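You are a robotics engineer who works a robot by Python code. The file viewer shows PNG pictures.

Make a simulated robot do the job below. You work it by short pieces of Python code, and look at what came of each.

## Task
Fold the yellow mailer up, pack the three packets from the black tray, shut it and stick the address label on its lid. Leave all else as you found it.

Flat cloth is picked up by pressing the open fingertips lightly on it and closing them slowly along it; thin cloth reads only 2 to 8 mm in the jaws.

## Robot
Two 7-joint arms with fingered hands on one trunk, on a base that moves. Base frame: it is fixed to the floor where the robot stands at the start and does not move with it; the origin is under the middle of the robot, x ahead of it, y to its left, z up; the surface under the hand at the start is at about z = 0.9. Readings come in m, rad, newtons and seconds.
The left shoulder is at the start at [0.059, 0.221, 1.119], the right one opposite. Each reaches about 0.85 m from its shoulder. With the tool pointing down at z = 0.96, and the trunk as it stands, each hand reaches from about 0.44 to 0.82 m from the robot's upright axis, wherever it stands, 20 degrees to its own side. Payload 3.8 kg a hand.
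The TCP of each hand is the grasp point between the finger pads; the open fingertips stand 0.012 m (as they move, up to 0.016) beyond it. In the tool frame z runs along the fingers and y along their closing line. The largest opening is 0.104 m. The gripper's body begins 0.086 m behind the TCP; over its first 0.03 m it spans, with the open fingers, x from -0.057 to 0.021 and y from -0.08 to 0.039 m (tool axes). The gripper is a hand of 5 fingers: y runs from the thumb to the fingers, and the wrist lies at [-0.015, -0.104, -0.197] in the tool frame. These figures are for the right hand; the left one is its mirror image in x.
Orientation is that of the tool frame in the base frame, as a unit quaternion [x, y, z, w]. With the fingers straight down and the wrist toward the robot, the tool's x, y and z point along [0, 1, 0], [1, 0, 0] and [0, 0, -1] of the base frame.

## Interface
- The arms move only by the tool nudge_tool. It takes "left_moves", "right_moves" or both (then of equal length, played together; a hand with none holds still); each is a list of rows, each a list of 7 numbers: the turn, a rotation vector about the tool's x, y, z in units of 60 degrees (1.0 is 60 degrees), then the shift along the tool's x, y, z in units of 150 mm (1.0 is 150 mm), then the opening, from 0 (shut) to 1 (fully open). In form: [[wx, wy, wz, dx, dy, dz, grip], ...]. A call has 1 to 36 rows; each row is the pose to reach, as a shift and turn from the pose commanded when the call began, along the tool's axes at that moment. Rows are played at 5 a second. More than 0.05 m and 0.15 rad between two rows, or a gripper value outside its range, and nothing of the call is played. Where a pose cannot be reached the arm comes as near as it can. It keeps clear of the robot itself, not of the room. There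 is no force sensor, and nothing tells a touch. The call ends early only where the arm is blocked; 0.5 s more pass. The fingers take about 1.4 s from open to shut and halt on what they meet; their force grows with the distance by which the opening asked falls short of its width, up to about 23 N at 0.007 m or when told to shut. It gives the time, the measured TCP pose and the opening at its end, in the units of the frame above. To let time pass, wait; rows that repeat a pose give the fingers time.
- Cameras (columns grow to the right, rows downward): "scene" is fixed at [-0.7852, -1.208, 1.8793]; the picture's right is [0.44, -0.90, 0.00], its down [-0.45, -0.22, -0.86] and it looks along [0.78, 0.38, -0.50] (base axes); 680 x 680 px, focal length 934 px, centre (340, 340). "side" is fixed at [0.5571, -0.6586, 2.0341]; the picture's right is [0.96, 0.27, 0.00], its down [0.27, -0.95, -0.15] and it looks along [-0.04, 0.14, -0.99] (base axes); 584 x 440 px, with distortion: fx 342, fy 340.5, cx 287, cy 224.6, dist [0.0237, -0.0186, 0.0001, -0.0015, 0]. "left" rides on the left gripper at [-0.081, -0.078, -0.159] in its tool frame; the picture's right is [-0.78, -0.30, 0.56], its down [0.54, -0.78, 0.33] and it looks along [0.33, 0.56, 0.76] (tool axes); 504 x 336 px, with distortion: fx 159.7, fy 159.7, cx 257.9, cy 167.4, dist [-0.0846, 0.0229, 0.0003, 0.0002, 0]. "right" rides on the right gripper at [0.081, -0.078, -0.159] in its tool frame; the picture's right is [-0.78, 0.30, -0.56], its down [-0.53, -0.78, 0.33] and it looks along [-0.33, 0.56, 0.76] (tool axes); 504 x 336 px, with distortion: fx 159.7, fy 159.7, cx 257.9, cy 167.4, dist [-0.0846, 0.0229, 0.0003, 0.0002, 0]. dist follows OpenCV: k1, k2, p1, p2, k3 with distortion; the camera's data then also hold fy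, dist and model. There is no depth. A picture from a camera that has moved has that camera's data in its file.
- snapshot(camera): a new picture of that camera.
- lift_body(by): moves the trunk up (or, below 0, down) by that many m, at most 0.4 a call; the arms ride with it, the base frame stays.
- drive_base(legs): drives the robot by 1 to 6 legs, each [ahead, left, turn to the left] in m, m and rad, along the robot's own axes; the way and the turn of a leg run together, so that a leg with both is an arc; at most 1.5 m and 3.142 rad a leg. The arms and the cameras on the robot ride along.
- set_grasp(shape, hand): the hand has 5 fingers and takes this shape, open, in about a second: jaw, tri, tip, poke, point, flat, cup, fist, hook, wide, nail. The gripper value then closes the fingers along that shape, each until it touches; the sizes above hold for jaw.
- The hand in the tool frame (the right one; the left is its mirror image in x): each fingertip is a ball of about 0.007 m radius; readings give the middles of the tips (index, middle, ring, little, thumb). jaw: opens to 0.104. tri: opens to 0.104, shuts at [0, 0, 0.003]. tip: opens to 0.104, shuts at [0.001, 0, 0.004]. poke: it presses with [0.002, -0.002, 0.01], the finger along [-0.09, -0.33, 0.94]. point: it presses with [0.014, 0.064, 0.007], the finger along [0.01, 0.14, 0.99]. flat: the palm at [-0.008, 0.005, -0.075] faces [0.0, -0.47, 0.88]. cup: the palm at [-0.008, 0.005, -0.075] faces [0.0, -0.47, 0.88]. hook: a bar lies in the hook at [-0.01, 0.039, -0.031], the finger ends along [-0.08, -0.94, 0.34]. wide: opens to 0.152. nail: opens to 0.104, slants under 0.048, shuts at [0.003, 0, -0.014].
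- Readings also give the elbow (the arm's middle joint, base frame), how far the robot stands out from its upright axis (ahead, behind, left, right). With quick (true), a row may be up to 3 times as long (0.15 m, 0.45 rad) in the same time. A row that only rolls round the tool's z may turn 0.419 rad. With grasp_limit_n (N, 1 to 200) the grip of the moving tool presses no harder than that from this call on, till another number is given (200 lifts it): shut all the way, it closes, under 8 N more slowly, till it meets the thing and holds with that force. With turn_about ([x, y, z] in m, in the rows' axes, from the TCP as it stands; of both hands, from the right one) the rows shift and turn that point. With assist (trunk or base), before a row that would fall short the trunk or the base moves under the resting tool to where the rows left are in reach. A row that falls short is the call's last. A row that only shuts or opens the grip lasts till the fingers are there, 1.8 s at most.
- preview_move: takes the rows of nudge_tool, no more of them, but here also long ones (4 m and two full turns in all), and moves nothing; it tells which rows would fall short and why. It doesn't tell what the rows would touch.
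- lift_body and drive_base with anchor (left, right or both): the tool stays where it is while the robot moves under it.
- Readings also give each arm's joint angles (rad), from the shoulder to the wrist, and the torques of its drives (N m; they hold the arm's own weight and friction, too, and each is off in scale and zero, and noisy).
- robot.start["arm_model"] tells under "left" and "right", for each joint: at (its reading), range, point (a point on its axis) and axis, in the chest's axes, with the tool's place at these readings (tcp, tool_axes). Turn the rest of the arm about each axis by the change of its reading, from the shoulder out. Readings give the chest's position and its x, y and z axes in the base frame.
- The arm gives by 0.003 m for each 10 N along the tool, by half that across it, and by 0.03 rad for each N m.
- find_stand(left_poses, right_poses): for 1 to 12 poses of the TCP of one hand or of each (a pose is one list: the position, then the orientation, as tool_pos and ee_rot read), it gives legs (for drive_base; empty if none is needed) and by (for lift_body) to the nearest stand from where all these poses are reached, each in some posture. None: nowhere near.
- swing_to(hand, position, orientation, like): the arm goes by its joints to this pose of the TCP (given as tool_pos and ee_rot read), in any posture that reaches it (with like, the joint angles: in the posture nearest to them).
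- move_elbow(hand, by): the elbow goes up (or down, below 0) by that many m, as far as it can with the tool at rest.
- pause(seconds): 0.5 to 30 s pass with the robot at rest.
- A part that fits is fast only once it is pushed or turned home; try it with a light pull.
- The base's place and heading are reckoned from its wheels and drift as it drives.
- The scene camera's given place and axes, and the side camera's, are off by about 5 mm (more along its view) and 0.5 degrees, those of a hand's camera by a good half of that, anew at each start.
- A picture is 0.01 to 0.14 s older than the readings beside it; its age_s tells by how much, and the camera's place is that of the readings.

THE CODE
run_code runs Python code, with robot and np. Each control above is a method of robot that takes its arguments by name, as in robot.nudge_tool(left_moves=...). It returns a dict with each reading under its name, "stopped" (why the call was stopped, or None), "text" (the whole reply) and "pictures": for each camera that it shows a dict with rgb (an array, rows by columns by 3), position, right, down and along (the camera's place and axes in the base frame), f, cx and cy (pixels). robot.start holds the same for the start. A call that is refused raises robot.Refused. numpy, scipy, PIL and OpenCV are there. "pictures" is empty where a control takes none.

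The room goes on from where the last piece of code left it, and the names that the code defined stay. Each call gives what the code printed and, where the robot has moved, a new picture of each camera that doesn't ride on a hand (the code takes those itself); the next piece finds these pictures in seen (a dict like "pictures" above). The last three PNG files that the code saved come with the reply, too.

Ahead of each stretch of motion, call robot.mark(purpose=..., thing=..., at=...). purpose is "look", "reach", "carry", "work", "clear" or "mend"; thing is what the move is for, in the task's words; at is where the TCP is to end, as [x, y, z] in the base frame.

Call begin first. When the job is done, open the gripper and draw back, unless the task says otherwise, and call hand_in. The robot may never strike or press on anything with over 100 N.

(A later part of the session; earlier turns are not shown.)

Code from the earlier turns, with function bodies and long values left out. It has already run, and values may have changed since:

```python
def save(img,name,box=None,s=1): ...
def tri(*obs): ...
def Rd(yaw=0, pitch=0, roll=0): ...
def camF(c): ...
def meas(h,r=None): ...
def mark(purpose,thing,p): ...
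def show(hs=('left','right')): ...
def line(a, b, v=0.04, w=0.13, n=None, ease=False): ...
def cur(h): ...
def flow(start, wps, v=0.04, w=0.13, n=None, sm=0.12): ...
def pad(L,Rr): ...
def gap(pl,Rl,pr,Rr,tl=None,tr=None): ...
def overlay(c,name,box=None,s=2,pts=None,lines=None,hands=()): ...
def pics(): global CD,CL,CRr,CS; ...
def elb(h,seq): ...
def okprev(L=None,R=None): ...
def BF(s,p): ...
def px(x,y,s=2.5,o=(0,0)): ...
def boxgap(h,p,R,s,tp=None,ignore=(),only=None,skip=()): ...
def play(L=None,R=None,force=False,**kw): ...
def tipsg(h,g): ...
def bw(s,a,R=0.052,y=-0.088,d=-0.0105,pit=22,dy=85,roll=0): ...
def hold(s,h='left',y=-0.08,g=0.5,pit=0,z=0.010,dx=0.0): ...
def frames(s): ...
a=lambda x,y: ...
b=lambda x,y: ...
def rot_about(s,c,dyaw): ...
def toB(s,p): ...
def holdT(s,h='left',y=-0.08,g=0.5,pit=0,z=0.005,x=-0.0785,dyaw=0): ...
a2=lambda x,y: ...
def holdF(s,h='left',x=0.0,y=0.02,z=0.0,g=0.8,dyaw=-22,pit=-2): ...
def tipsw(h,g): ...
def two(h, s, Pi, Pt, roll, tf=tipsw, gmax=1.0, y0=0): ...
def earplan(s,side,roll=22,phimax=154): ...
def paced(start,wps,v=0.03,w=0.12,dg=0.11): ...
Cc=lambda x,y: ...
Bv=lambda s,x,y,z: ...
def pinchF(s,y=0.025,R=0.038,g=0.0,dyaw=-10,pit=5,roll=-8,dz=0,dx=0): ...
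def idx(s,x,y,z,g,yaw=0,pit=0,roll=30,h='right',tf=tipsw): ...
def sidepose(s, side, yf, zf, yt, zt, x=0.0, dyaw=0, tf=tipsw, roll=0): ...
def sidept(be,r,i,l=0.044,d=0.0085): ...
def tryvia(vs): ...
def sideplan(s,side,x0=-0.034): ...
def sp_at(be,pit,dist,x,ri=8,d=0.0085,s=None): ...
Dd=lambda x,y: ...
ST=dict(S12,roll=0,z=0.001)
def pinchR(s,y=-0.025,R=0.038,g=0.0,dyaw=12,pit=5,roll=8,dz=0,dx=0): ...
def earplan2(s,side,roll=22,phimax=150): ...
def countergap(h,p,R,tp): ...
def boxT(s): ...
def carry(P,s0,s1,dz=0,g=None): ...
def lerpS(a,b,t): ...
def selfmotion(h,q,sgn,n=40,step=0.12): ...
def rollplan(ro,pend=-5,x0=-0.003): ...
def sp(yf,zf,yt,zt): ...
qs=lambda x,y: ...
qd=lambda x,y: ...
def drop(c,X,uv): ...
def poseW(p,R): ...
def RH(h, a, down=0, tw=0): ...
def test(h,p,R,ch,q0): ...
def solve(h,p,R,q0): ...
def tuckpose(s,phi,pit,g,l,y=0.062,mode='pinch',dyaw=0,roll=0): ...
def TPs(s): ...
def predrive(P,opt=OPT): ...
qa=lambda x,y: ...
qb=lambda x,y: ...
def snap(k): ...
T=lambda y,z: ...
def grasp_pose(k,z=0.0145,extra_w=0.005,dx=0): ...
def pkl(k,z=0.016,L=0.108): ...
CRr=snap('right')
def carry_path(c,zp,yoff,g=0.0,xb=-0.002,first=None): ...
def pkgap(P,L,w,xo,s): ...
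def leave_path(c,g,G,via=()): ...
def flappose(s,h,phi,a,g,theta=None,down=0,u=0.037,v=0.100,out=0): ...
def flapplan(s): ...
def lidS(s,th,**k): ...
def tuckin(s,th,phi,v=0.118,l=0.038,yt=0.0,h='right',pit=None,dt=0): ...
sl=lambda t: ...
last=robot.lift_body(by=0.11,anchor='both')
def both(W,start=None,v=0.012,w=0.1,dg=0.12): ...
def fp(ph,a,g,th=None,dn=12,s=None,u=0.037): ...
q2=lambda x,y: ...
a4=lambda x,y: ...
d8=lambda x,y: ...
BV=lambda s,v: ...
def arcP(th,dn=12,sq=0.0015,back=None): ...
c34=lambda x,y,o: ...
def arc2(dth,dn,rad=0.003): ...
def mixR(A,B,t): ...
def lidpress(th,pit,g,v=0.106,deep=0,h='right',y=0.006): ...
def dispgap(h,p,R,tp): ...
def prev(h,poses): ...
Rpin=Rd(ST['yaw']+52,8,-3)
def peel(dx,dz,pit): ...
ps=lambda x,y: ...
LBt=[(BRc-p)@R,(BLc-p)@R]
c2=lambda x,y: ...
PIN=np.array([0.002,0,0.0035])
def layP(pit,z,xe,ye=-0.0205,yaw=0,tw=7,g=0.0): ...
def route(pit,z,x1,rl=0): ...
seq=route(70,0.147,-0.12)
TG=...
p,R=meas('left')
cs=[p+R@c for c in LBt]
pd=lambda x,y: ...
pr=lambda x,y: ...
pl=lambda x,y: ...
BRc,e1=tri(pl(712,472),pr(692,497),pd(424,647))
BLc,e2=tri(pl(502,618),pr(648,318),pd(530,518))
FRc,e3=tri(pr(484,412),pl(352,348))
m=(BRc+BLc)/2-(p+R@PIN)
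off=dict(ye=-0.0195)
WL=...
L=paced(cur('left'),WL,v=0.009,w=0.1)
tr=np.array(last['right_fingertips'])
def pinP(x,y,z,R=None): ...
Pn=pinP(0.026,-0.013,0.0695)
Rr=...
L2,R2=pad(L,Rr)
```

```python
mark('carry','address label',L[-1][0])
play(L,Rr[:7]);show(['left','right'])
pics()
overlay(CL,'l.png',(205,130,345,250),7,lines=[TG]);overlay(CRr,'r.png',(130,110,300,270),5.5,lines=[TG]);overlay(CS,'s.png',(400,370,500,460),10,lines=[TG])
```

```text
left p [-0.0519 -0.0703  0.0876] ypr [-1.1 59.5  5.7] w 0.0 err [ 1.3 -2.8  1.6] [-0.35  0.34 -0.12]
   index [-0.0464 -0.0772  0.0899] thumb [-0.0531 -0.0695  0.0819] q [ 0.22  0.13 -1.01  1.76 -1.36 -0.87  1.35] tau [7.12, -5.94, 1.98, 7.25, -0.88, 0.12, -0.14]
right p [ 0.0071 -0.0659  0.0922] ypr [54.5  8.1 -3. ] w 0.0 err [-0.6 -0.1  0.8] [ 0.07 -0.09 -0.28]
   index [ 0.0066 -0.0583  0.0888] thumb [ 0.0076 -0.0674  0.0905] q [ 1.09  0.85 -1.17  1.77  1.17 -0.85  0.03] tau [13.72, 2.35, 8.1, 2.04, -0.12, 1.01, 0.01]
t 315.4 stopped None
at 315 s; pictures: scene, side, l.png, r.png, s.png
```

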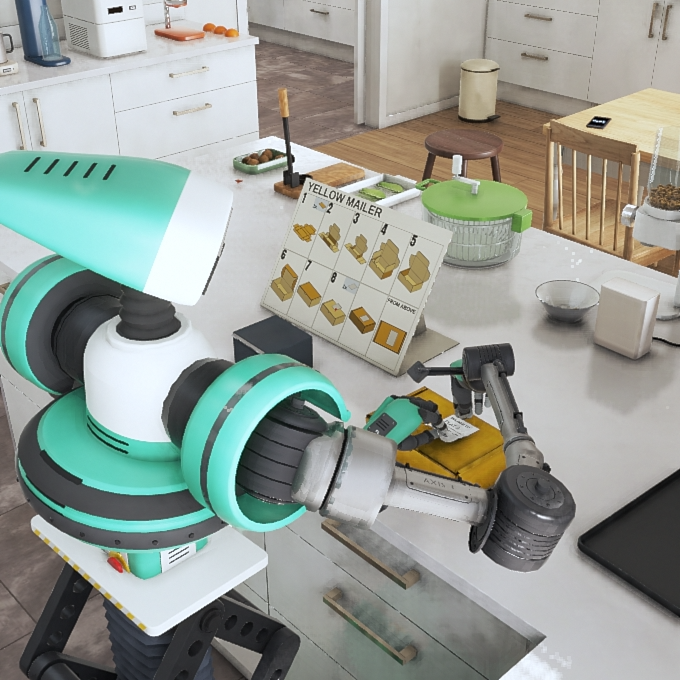

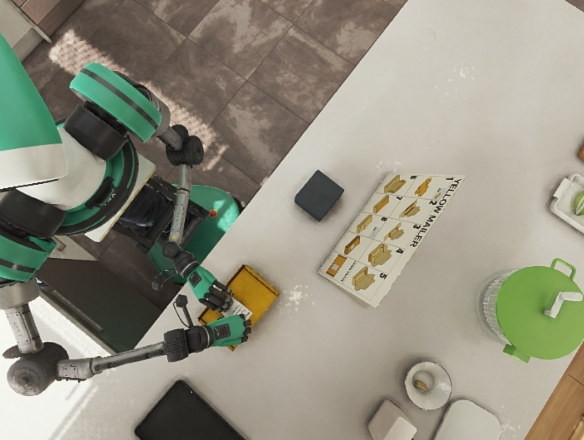

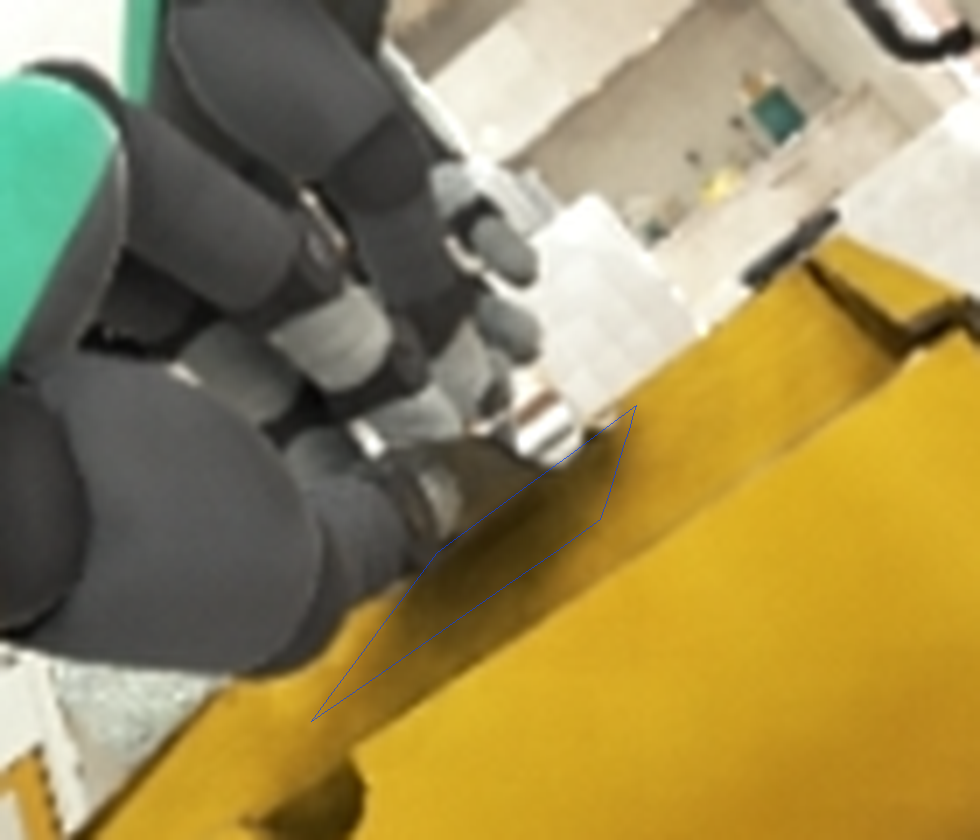

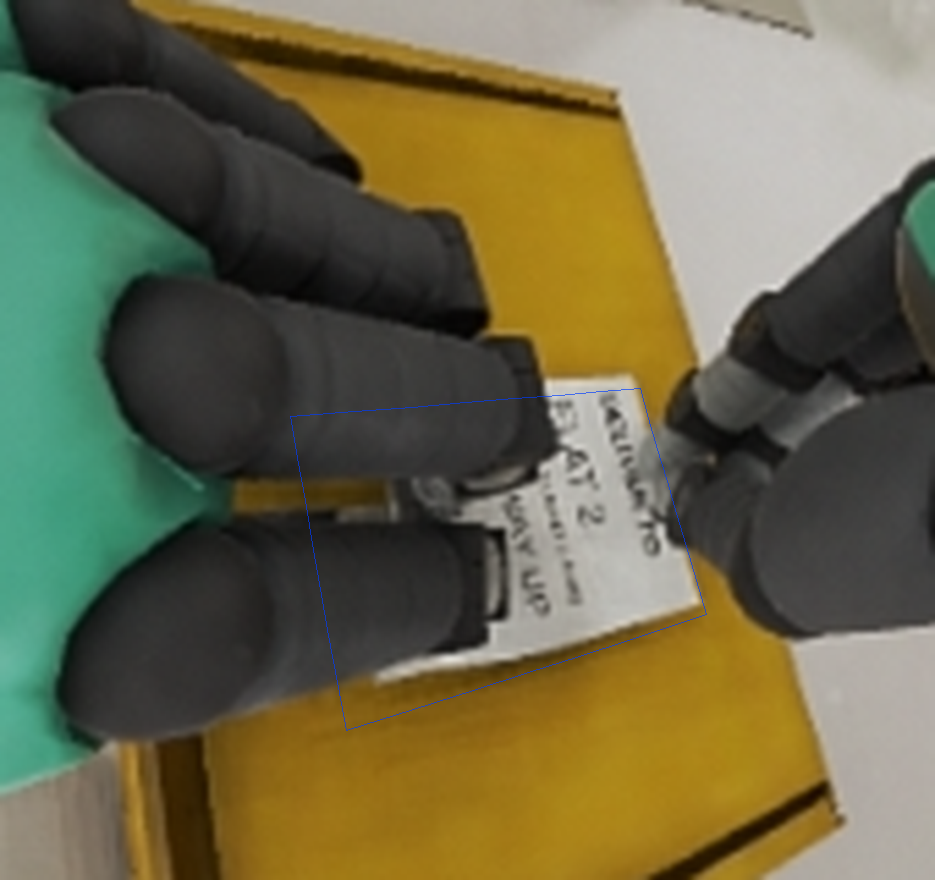

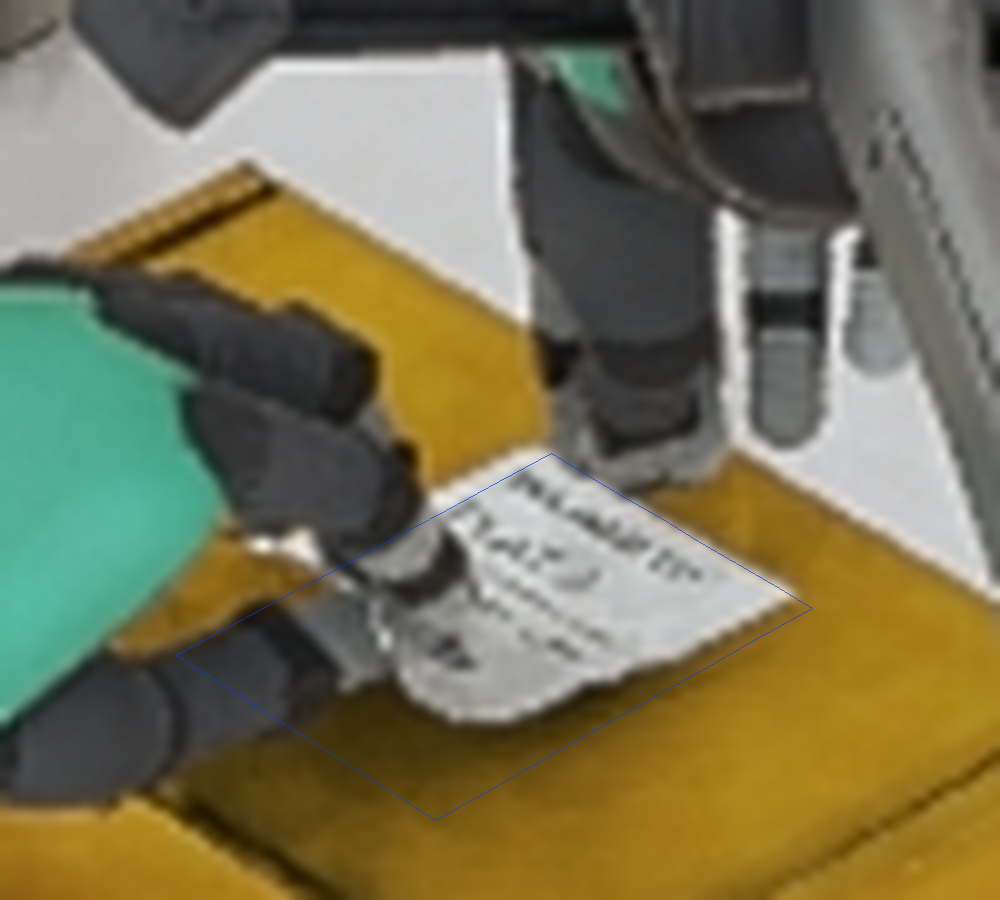

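```python
mark('work','address label (press it on)',Rr[-1][0])
play(None,Rr[7:]);show(['right'])
p,R,_=cur('left')
O=(p+[0,0,0.003],R,0.11)
back=[(O[0]-R[:,2]*0.03,R,0.11),(O[0]-R[:,2]*0.05+[-0.01,0.03,0.02],R,0.15)]
print([boxgap('left',a_[0],a_[1],ST,tipsw('left',a_[2])) for a_ in [O]+back],[gap(a_[0],a_[1],*meas('right'),tipsw('left',a_[2]),None)[0] for a_ in [O]+back])
pics();overlay(CS,'s.png',(400,370,500,460),10,lines=[TG])
```

```text
right p [ 0.005  -0.0635  0.0763] ypr [54.5  8.5 -3. ] w 0.0 err [-0.6  0.4  5.9] [ 0.4  -0.23 -0.27]
   index [ 0.0041 -0.0567  0.0731] thumb [ 0.0054 -0.065   0.0746] q [ 1.06  0.84 -1.18  1.76  1.14 -0.81  0.03] tau [10.62, 2.37, 5.37, 1.25, -0.08, 0.22, -0.05]
t 316.5 stopped None
[(0.0018, 37, 'front'), (0.0152, 39, 'front'), (0.0456, 40, 'front')] [0.0119, 0.019, 0.0177]
at 317 s; pictures: scene, side, s.png
```

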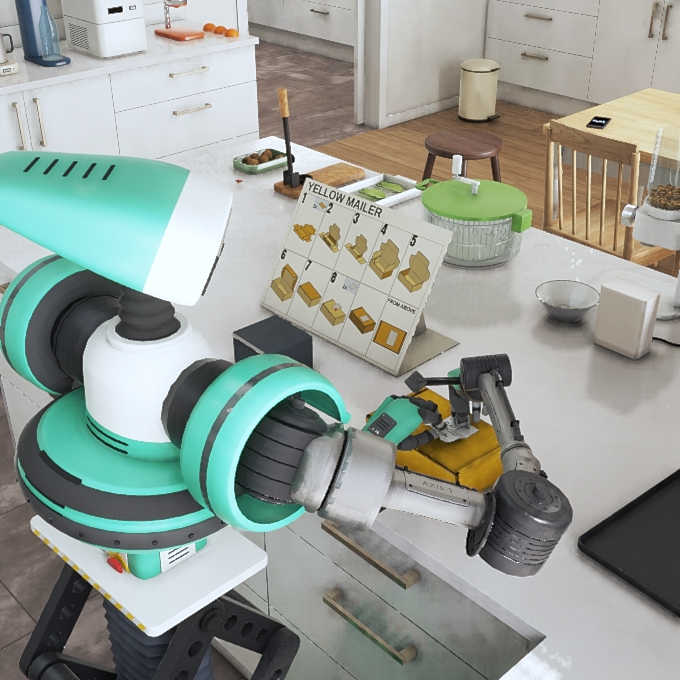

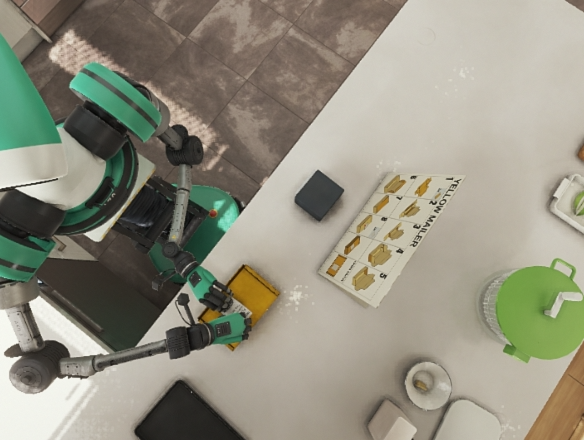

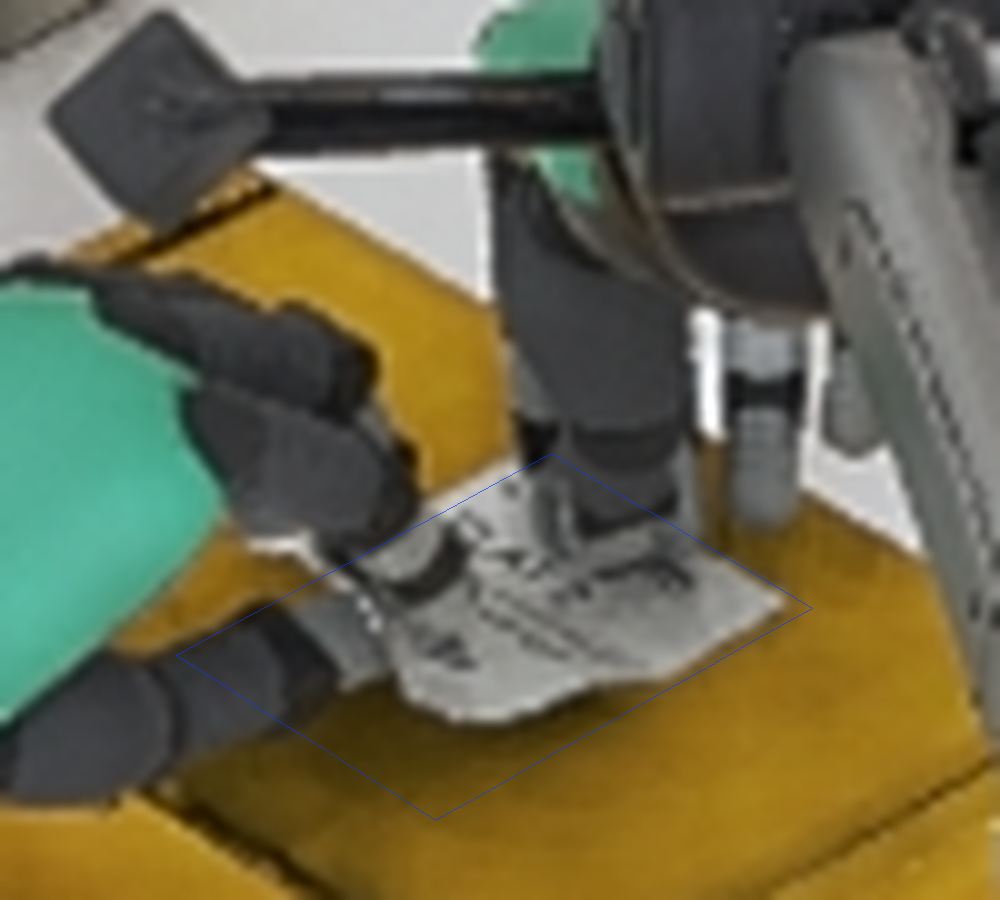

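```python
p,R,_=cur('left')
O=(p+[0,0,0.004],R,0.11)
b1=O[0]-R[:,2]*0.032
seq=[O]+line(O,(b1,R,0.11),n=2)+flow((b1,R,0.11),[(b1+[-0.025,0.06,0.015],R,0.25),(np.array([-0.12,0.12,0.15]),Rd(0,58,0),0.45)],v=0.04,w=0.1,sm=0.1)
print([boxgap('left',a_[0],a_[1],ST,tipsw('left',a_[2]))[0] for a_ in seq],[gap(a_[0],a_[1],*meas('right'),tipsw('left',a_[2]),None)[0] for a_ in seq],elb('left',seq))
mark('clear','address label',seq[-1][0])
play(seq,None);show(['left','right'])
pics()
overlay(CL,'l.png',(304,136,504,336),4.5,lines=[TG]);overlay(CRr,'r.png',(130,110,300,270),5.5,lines=[TG]);overlay(CS,'s.png',(400,370,500,460),10,lines=[TG])
```

```text
[0.0027, 0.0094, 0.0174, 0.0215, 0.026, 0.0335, 0.0409, 0.0632, 0.0788] [0.0117, 0.0176, 0.0174, 0.0228, 0.0437, 0.0763, 0.1144, 0.1492, 0.167] ('ikerr 0.0000', 'elbow', array([-0.502,  0.208,  0.071]), 'q4', np.float64(1.77), np.float64(2.38), 'q6', np.float64(-0.9))
left p [-0.1197  0.1193  0.1498] ypr [-0.2 58.  -0.4] w 0.0912 err [ 0.3 -0.7 -0.2] [-0.41  0.   -0.19]
   index [-0.0941  0.1139  0.182 ] thumb [-0.1464  0.1191  0.104 ] q [-0.08  0.75 -0.65  2.39 -1.02 -0.81  1.4 ] tau [4.3, 3.74, 4.0, 6.56, -0.97, 0.25, -0.02]
right p [ 0.0079 -0.064   0.0747] ypr [54.5  8.5 -3. ] w 0.0 err [ 2.3 -0.1  4.3] [ 0.4  -0.23 -0.27]
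   index [ 0.0041 -0.0567  0.0705] thumb [ 0.0087 -0.0642  0.0739] q [ 1.06  0.84 -1.18  1.76  1.14 -0.81  0.03] tau [11.11, 1.63, 5.35, 1.67, 0.03, -0.03, 0.01]
t 318.8 stopped None
at 319 s; pictures: scene, side, l.png, r.png, s.png
```

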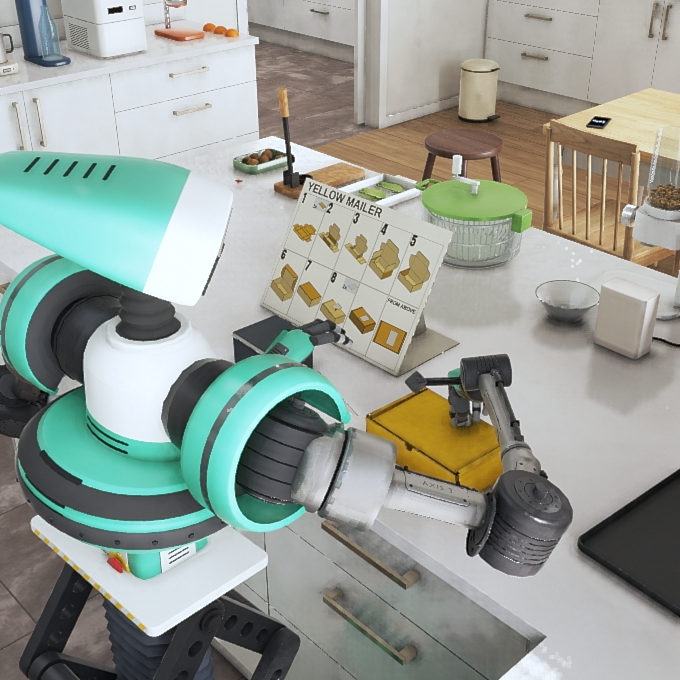

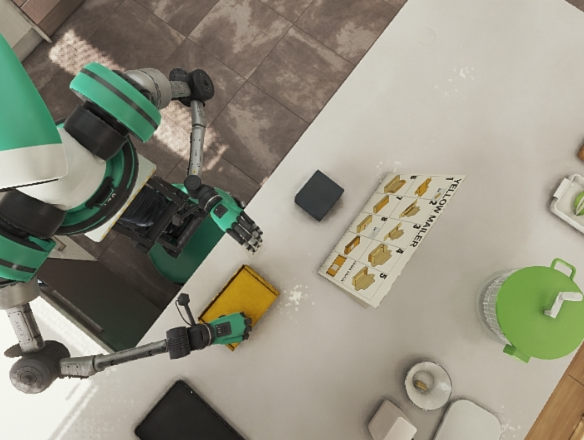

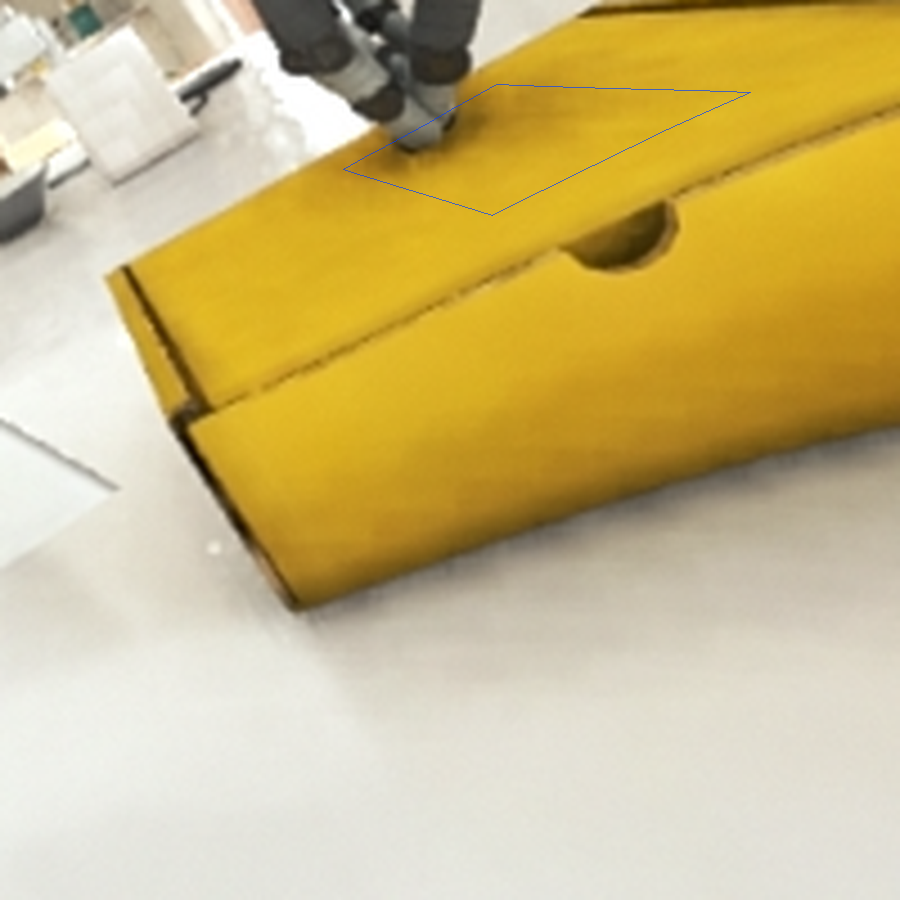

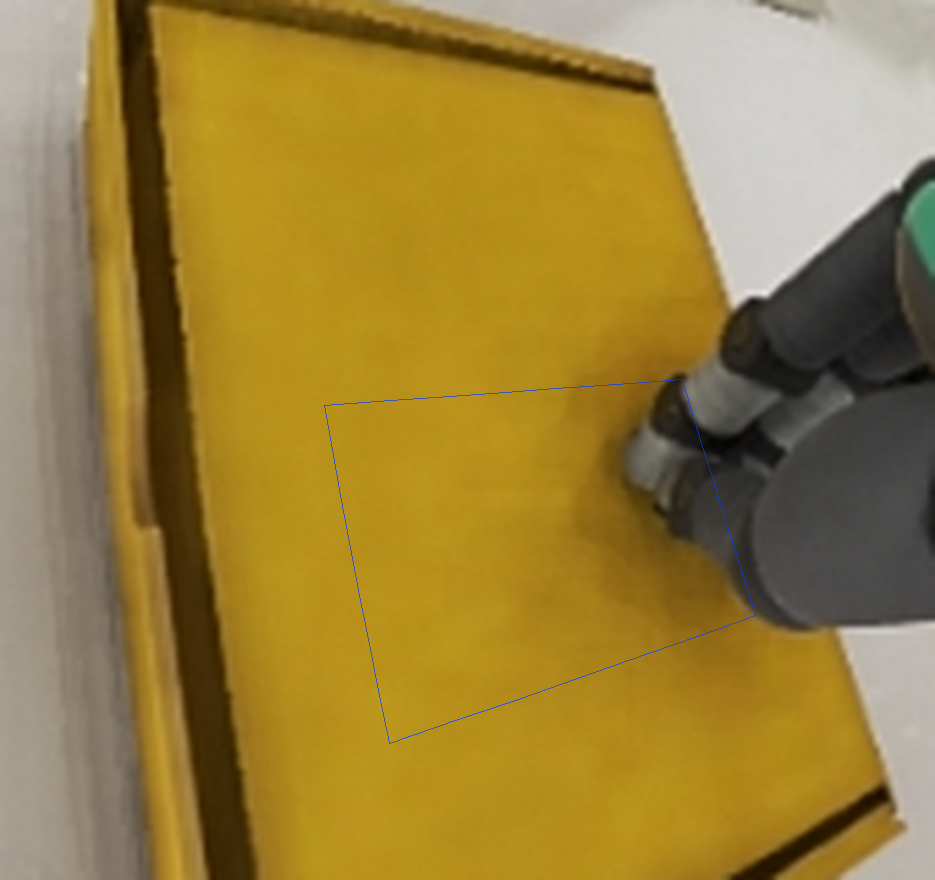

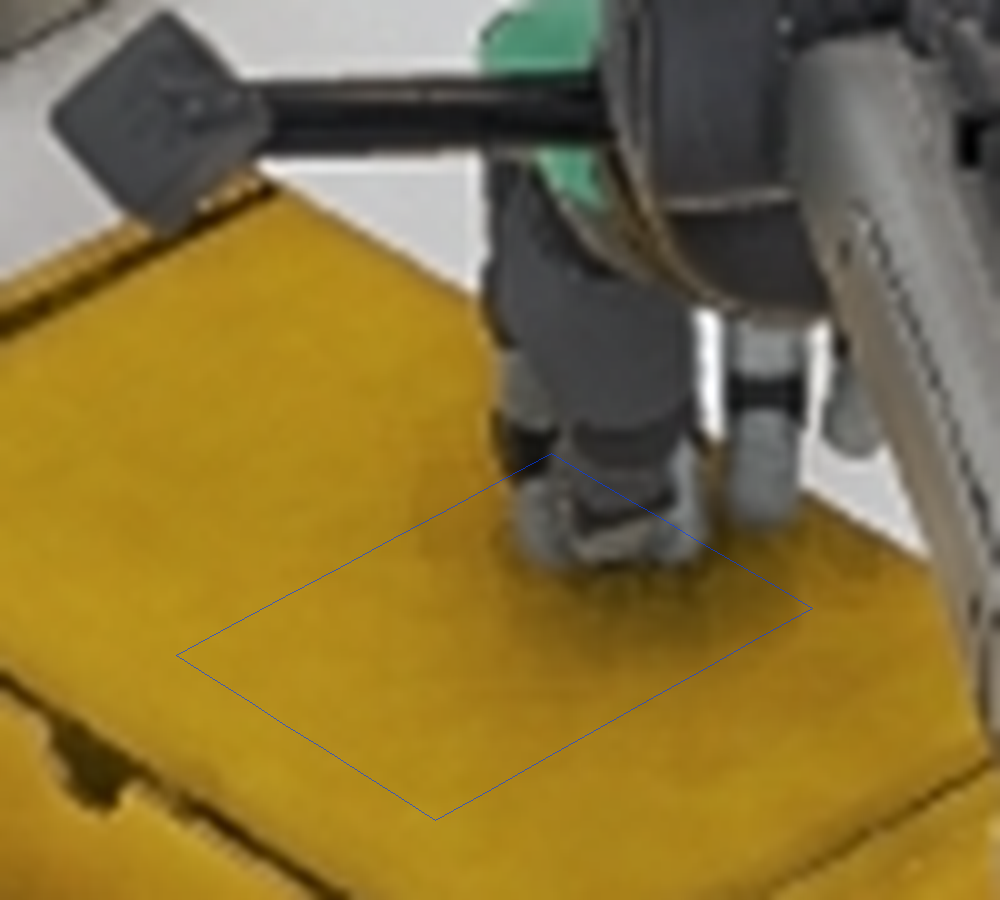

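```python
save(CL['rgb'],'l.png',None,2);save(CRr['rgb'],'r.png',None,2);save(CD['rgb'],'d.png',(185,180,325,320),7)
```

```text
at 319 s; pictures: l.png, r.png, d.png
```

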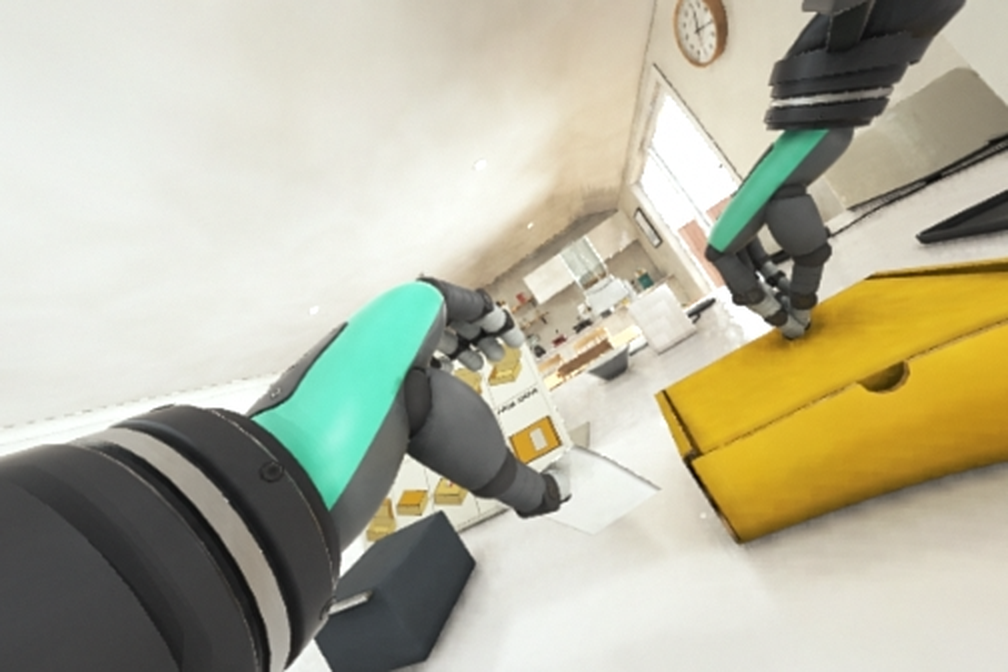

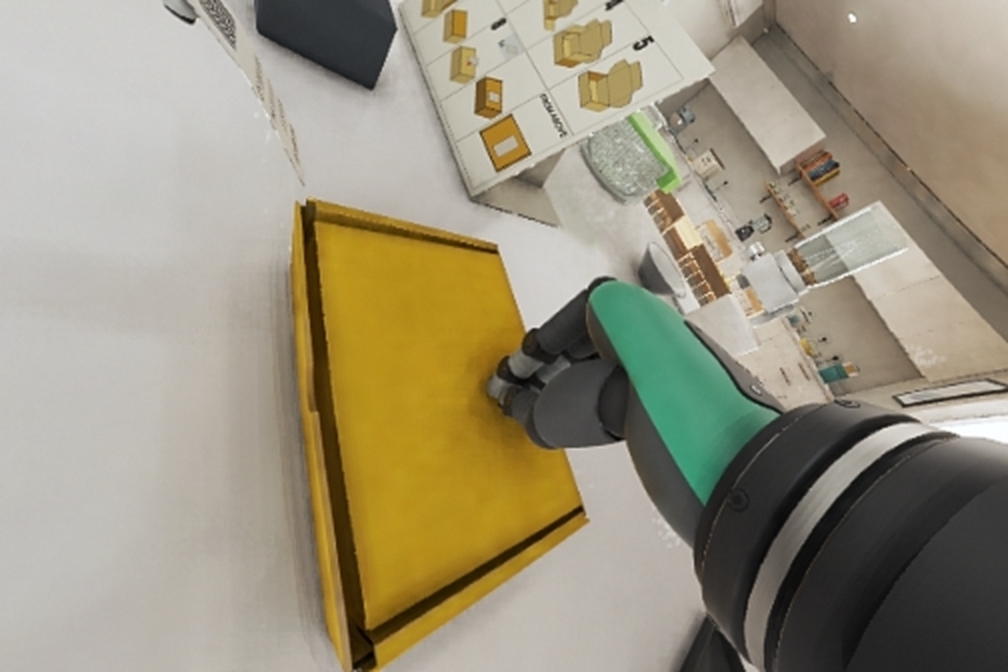

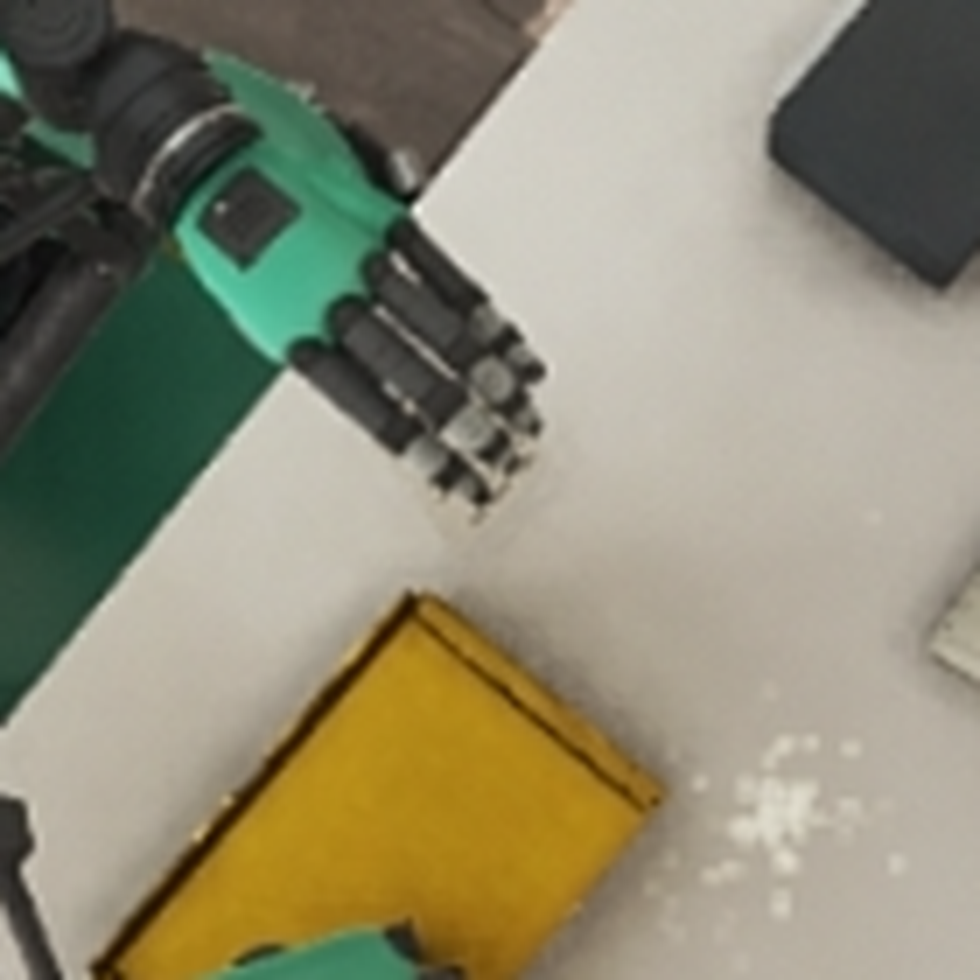

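```python
r=robot.snapshot(camera='left');print(r['text'][:2500])
save(CL['rgb'],'l.png',(235,200,345,285),9);save(CRr['rgb'],'r.png',(60,0,180,110),8);save(CS['rgb'],'s.png',(300,310,400,400),9)
```

```text
taken
at 320 s; pictures: l.png, r.png, s.png
```

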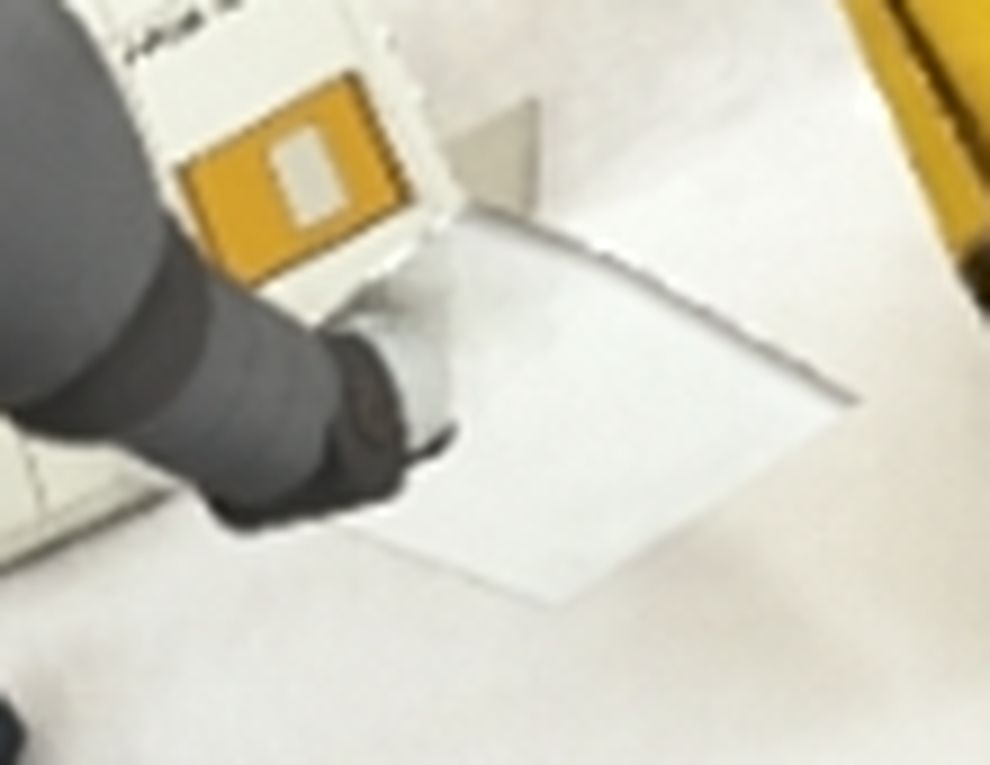

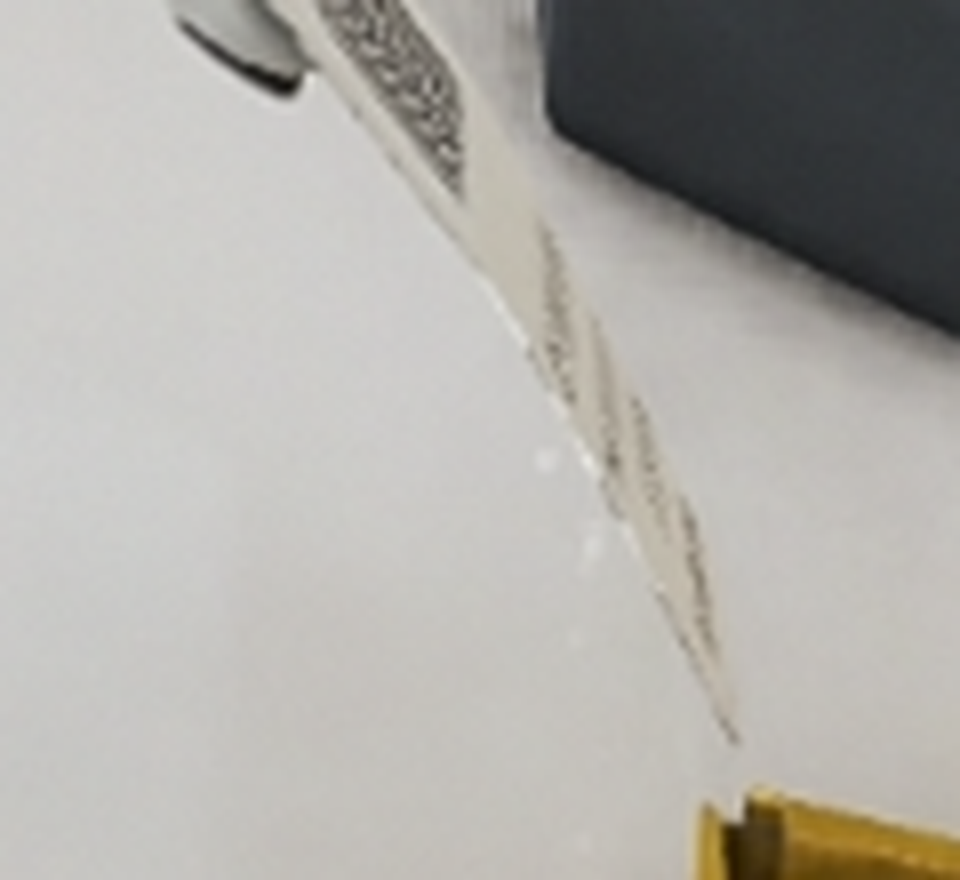

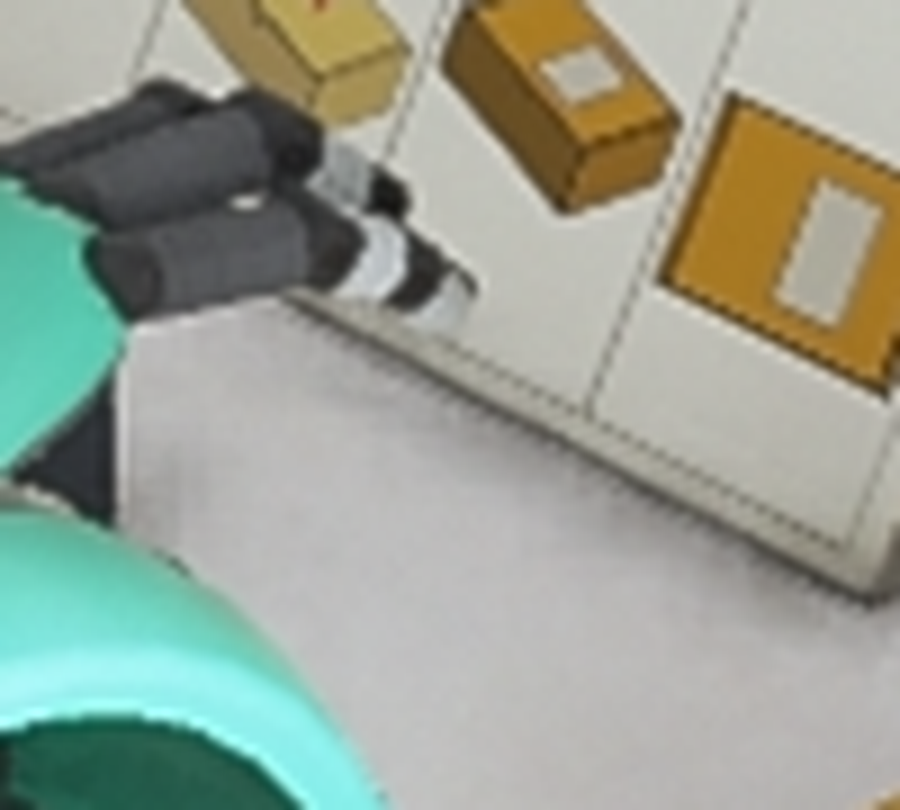

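```python
last=robot.pause(seconds=0.5);show(['left','right']);print(np.array(last['left_fingertips']).round(4))
pics();save(CL['rgb'],'l.png',(235,190,345,285),9);save(CRr['rgb'],'r.png',(60,0,180,110),8);save(CD['rgb'],'d.png',(220,215,290,285),13)
```

```text
left p [-0.1202  0.1193  0.1499] ypr [-0.  58.2 -0.5] w 0.0677 err [-0.2 -0.7 -0.1] [-0.46 -0.15 -0.04]
   index [-0.0946  0.114   0.1822] thumb [-0.1397  0.1183  0.112 ] q [-0.08  0.75 -0.65  2.39 -1.02 -0.82  1.4 ] tau [4.42, 3.03, 2.85, 6.65, -0.87, 0.16, -0.03]
right p [ 0.0079 -0.064   0.0747] ypr [54.5  8.5 -3. ] w 0.0 err [ 2.3 -0.1  4.3] [ 0.4  -0.23 -0.27]
   index [ 0.0041 -0.0566  0.0705] thumb [ 0.0087 -0.0641  0.0739] q [ 1.06  0.84 -1.18  1.76  1.14 -0.81  0.03] tau [10.88, 1.95, 5.38, 1.62, 0.08, 0.07, 0.0]
t 320.4 stopped None
[[-0.0056  0.0409  0.0047]
 [ 0.0109  0.0416  0.0044]
 [ 0.0268  0.0413 -0.0001]
 [ 0.0433  0.0403 -0.0123]
 [-0.0007 -0.0425  0.0034]]
at 320 s; pictures: scene, side, l.png, r.png, d.png
```

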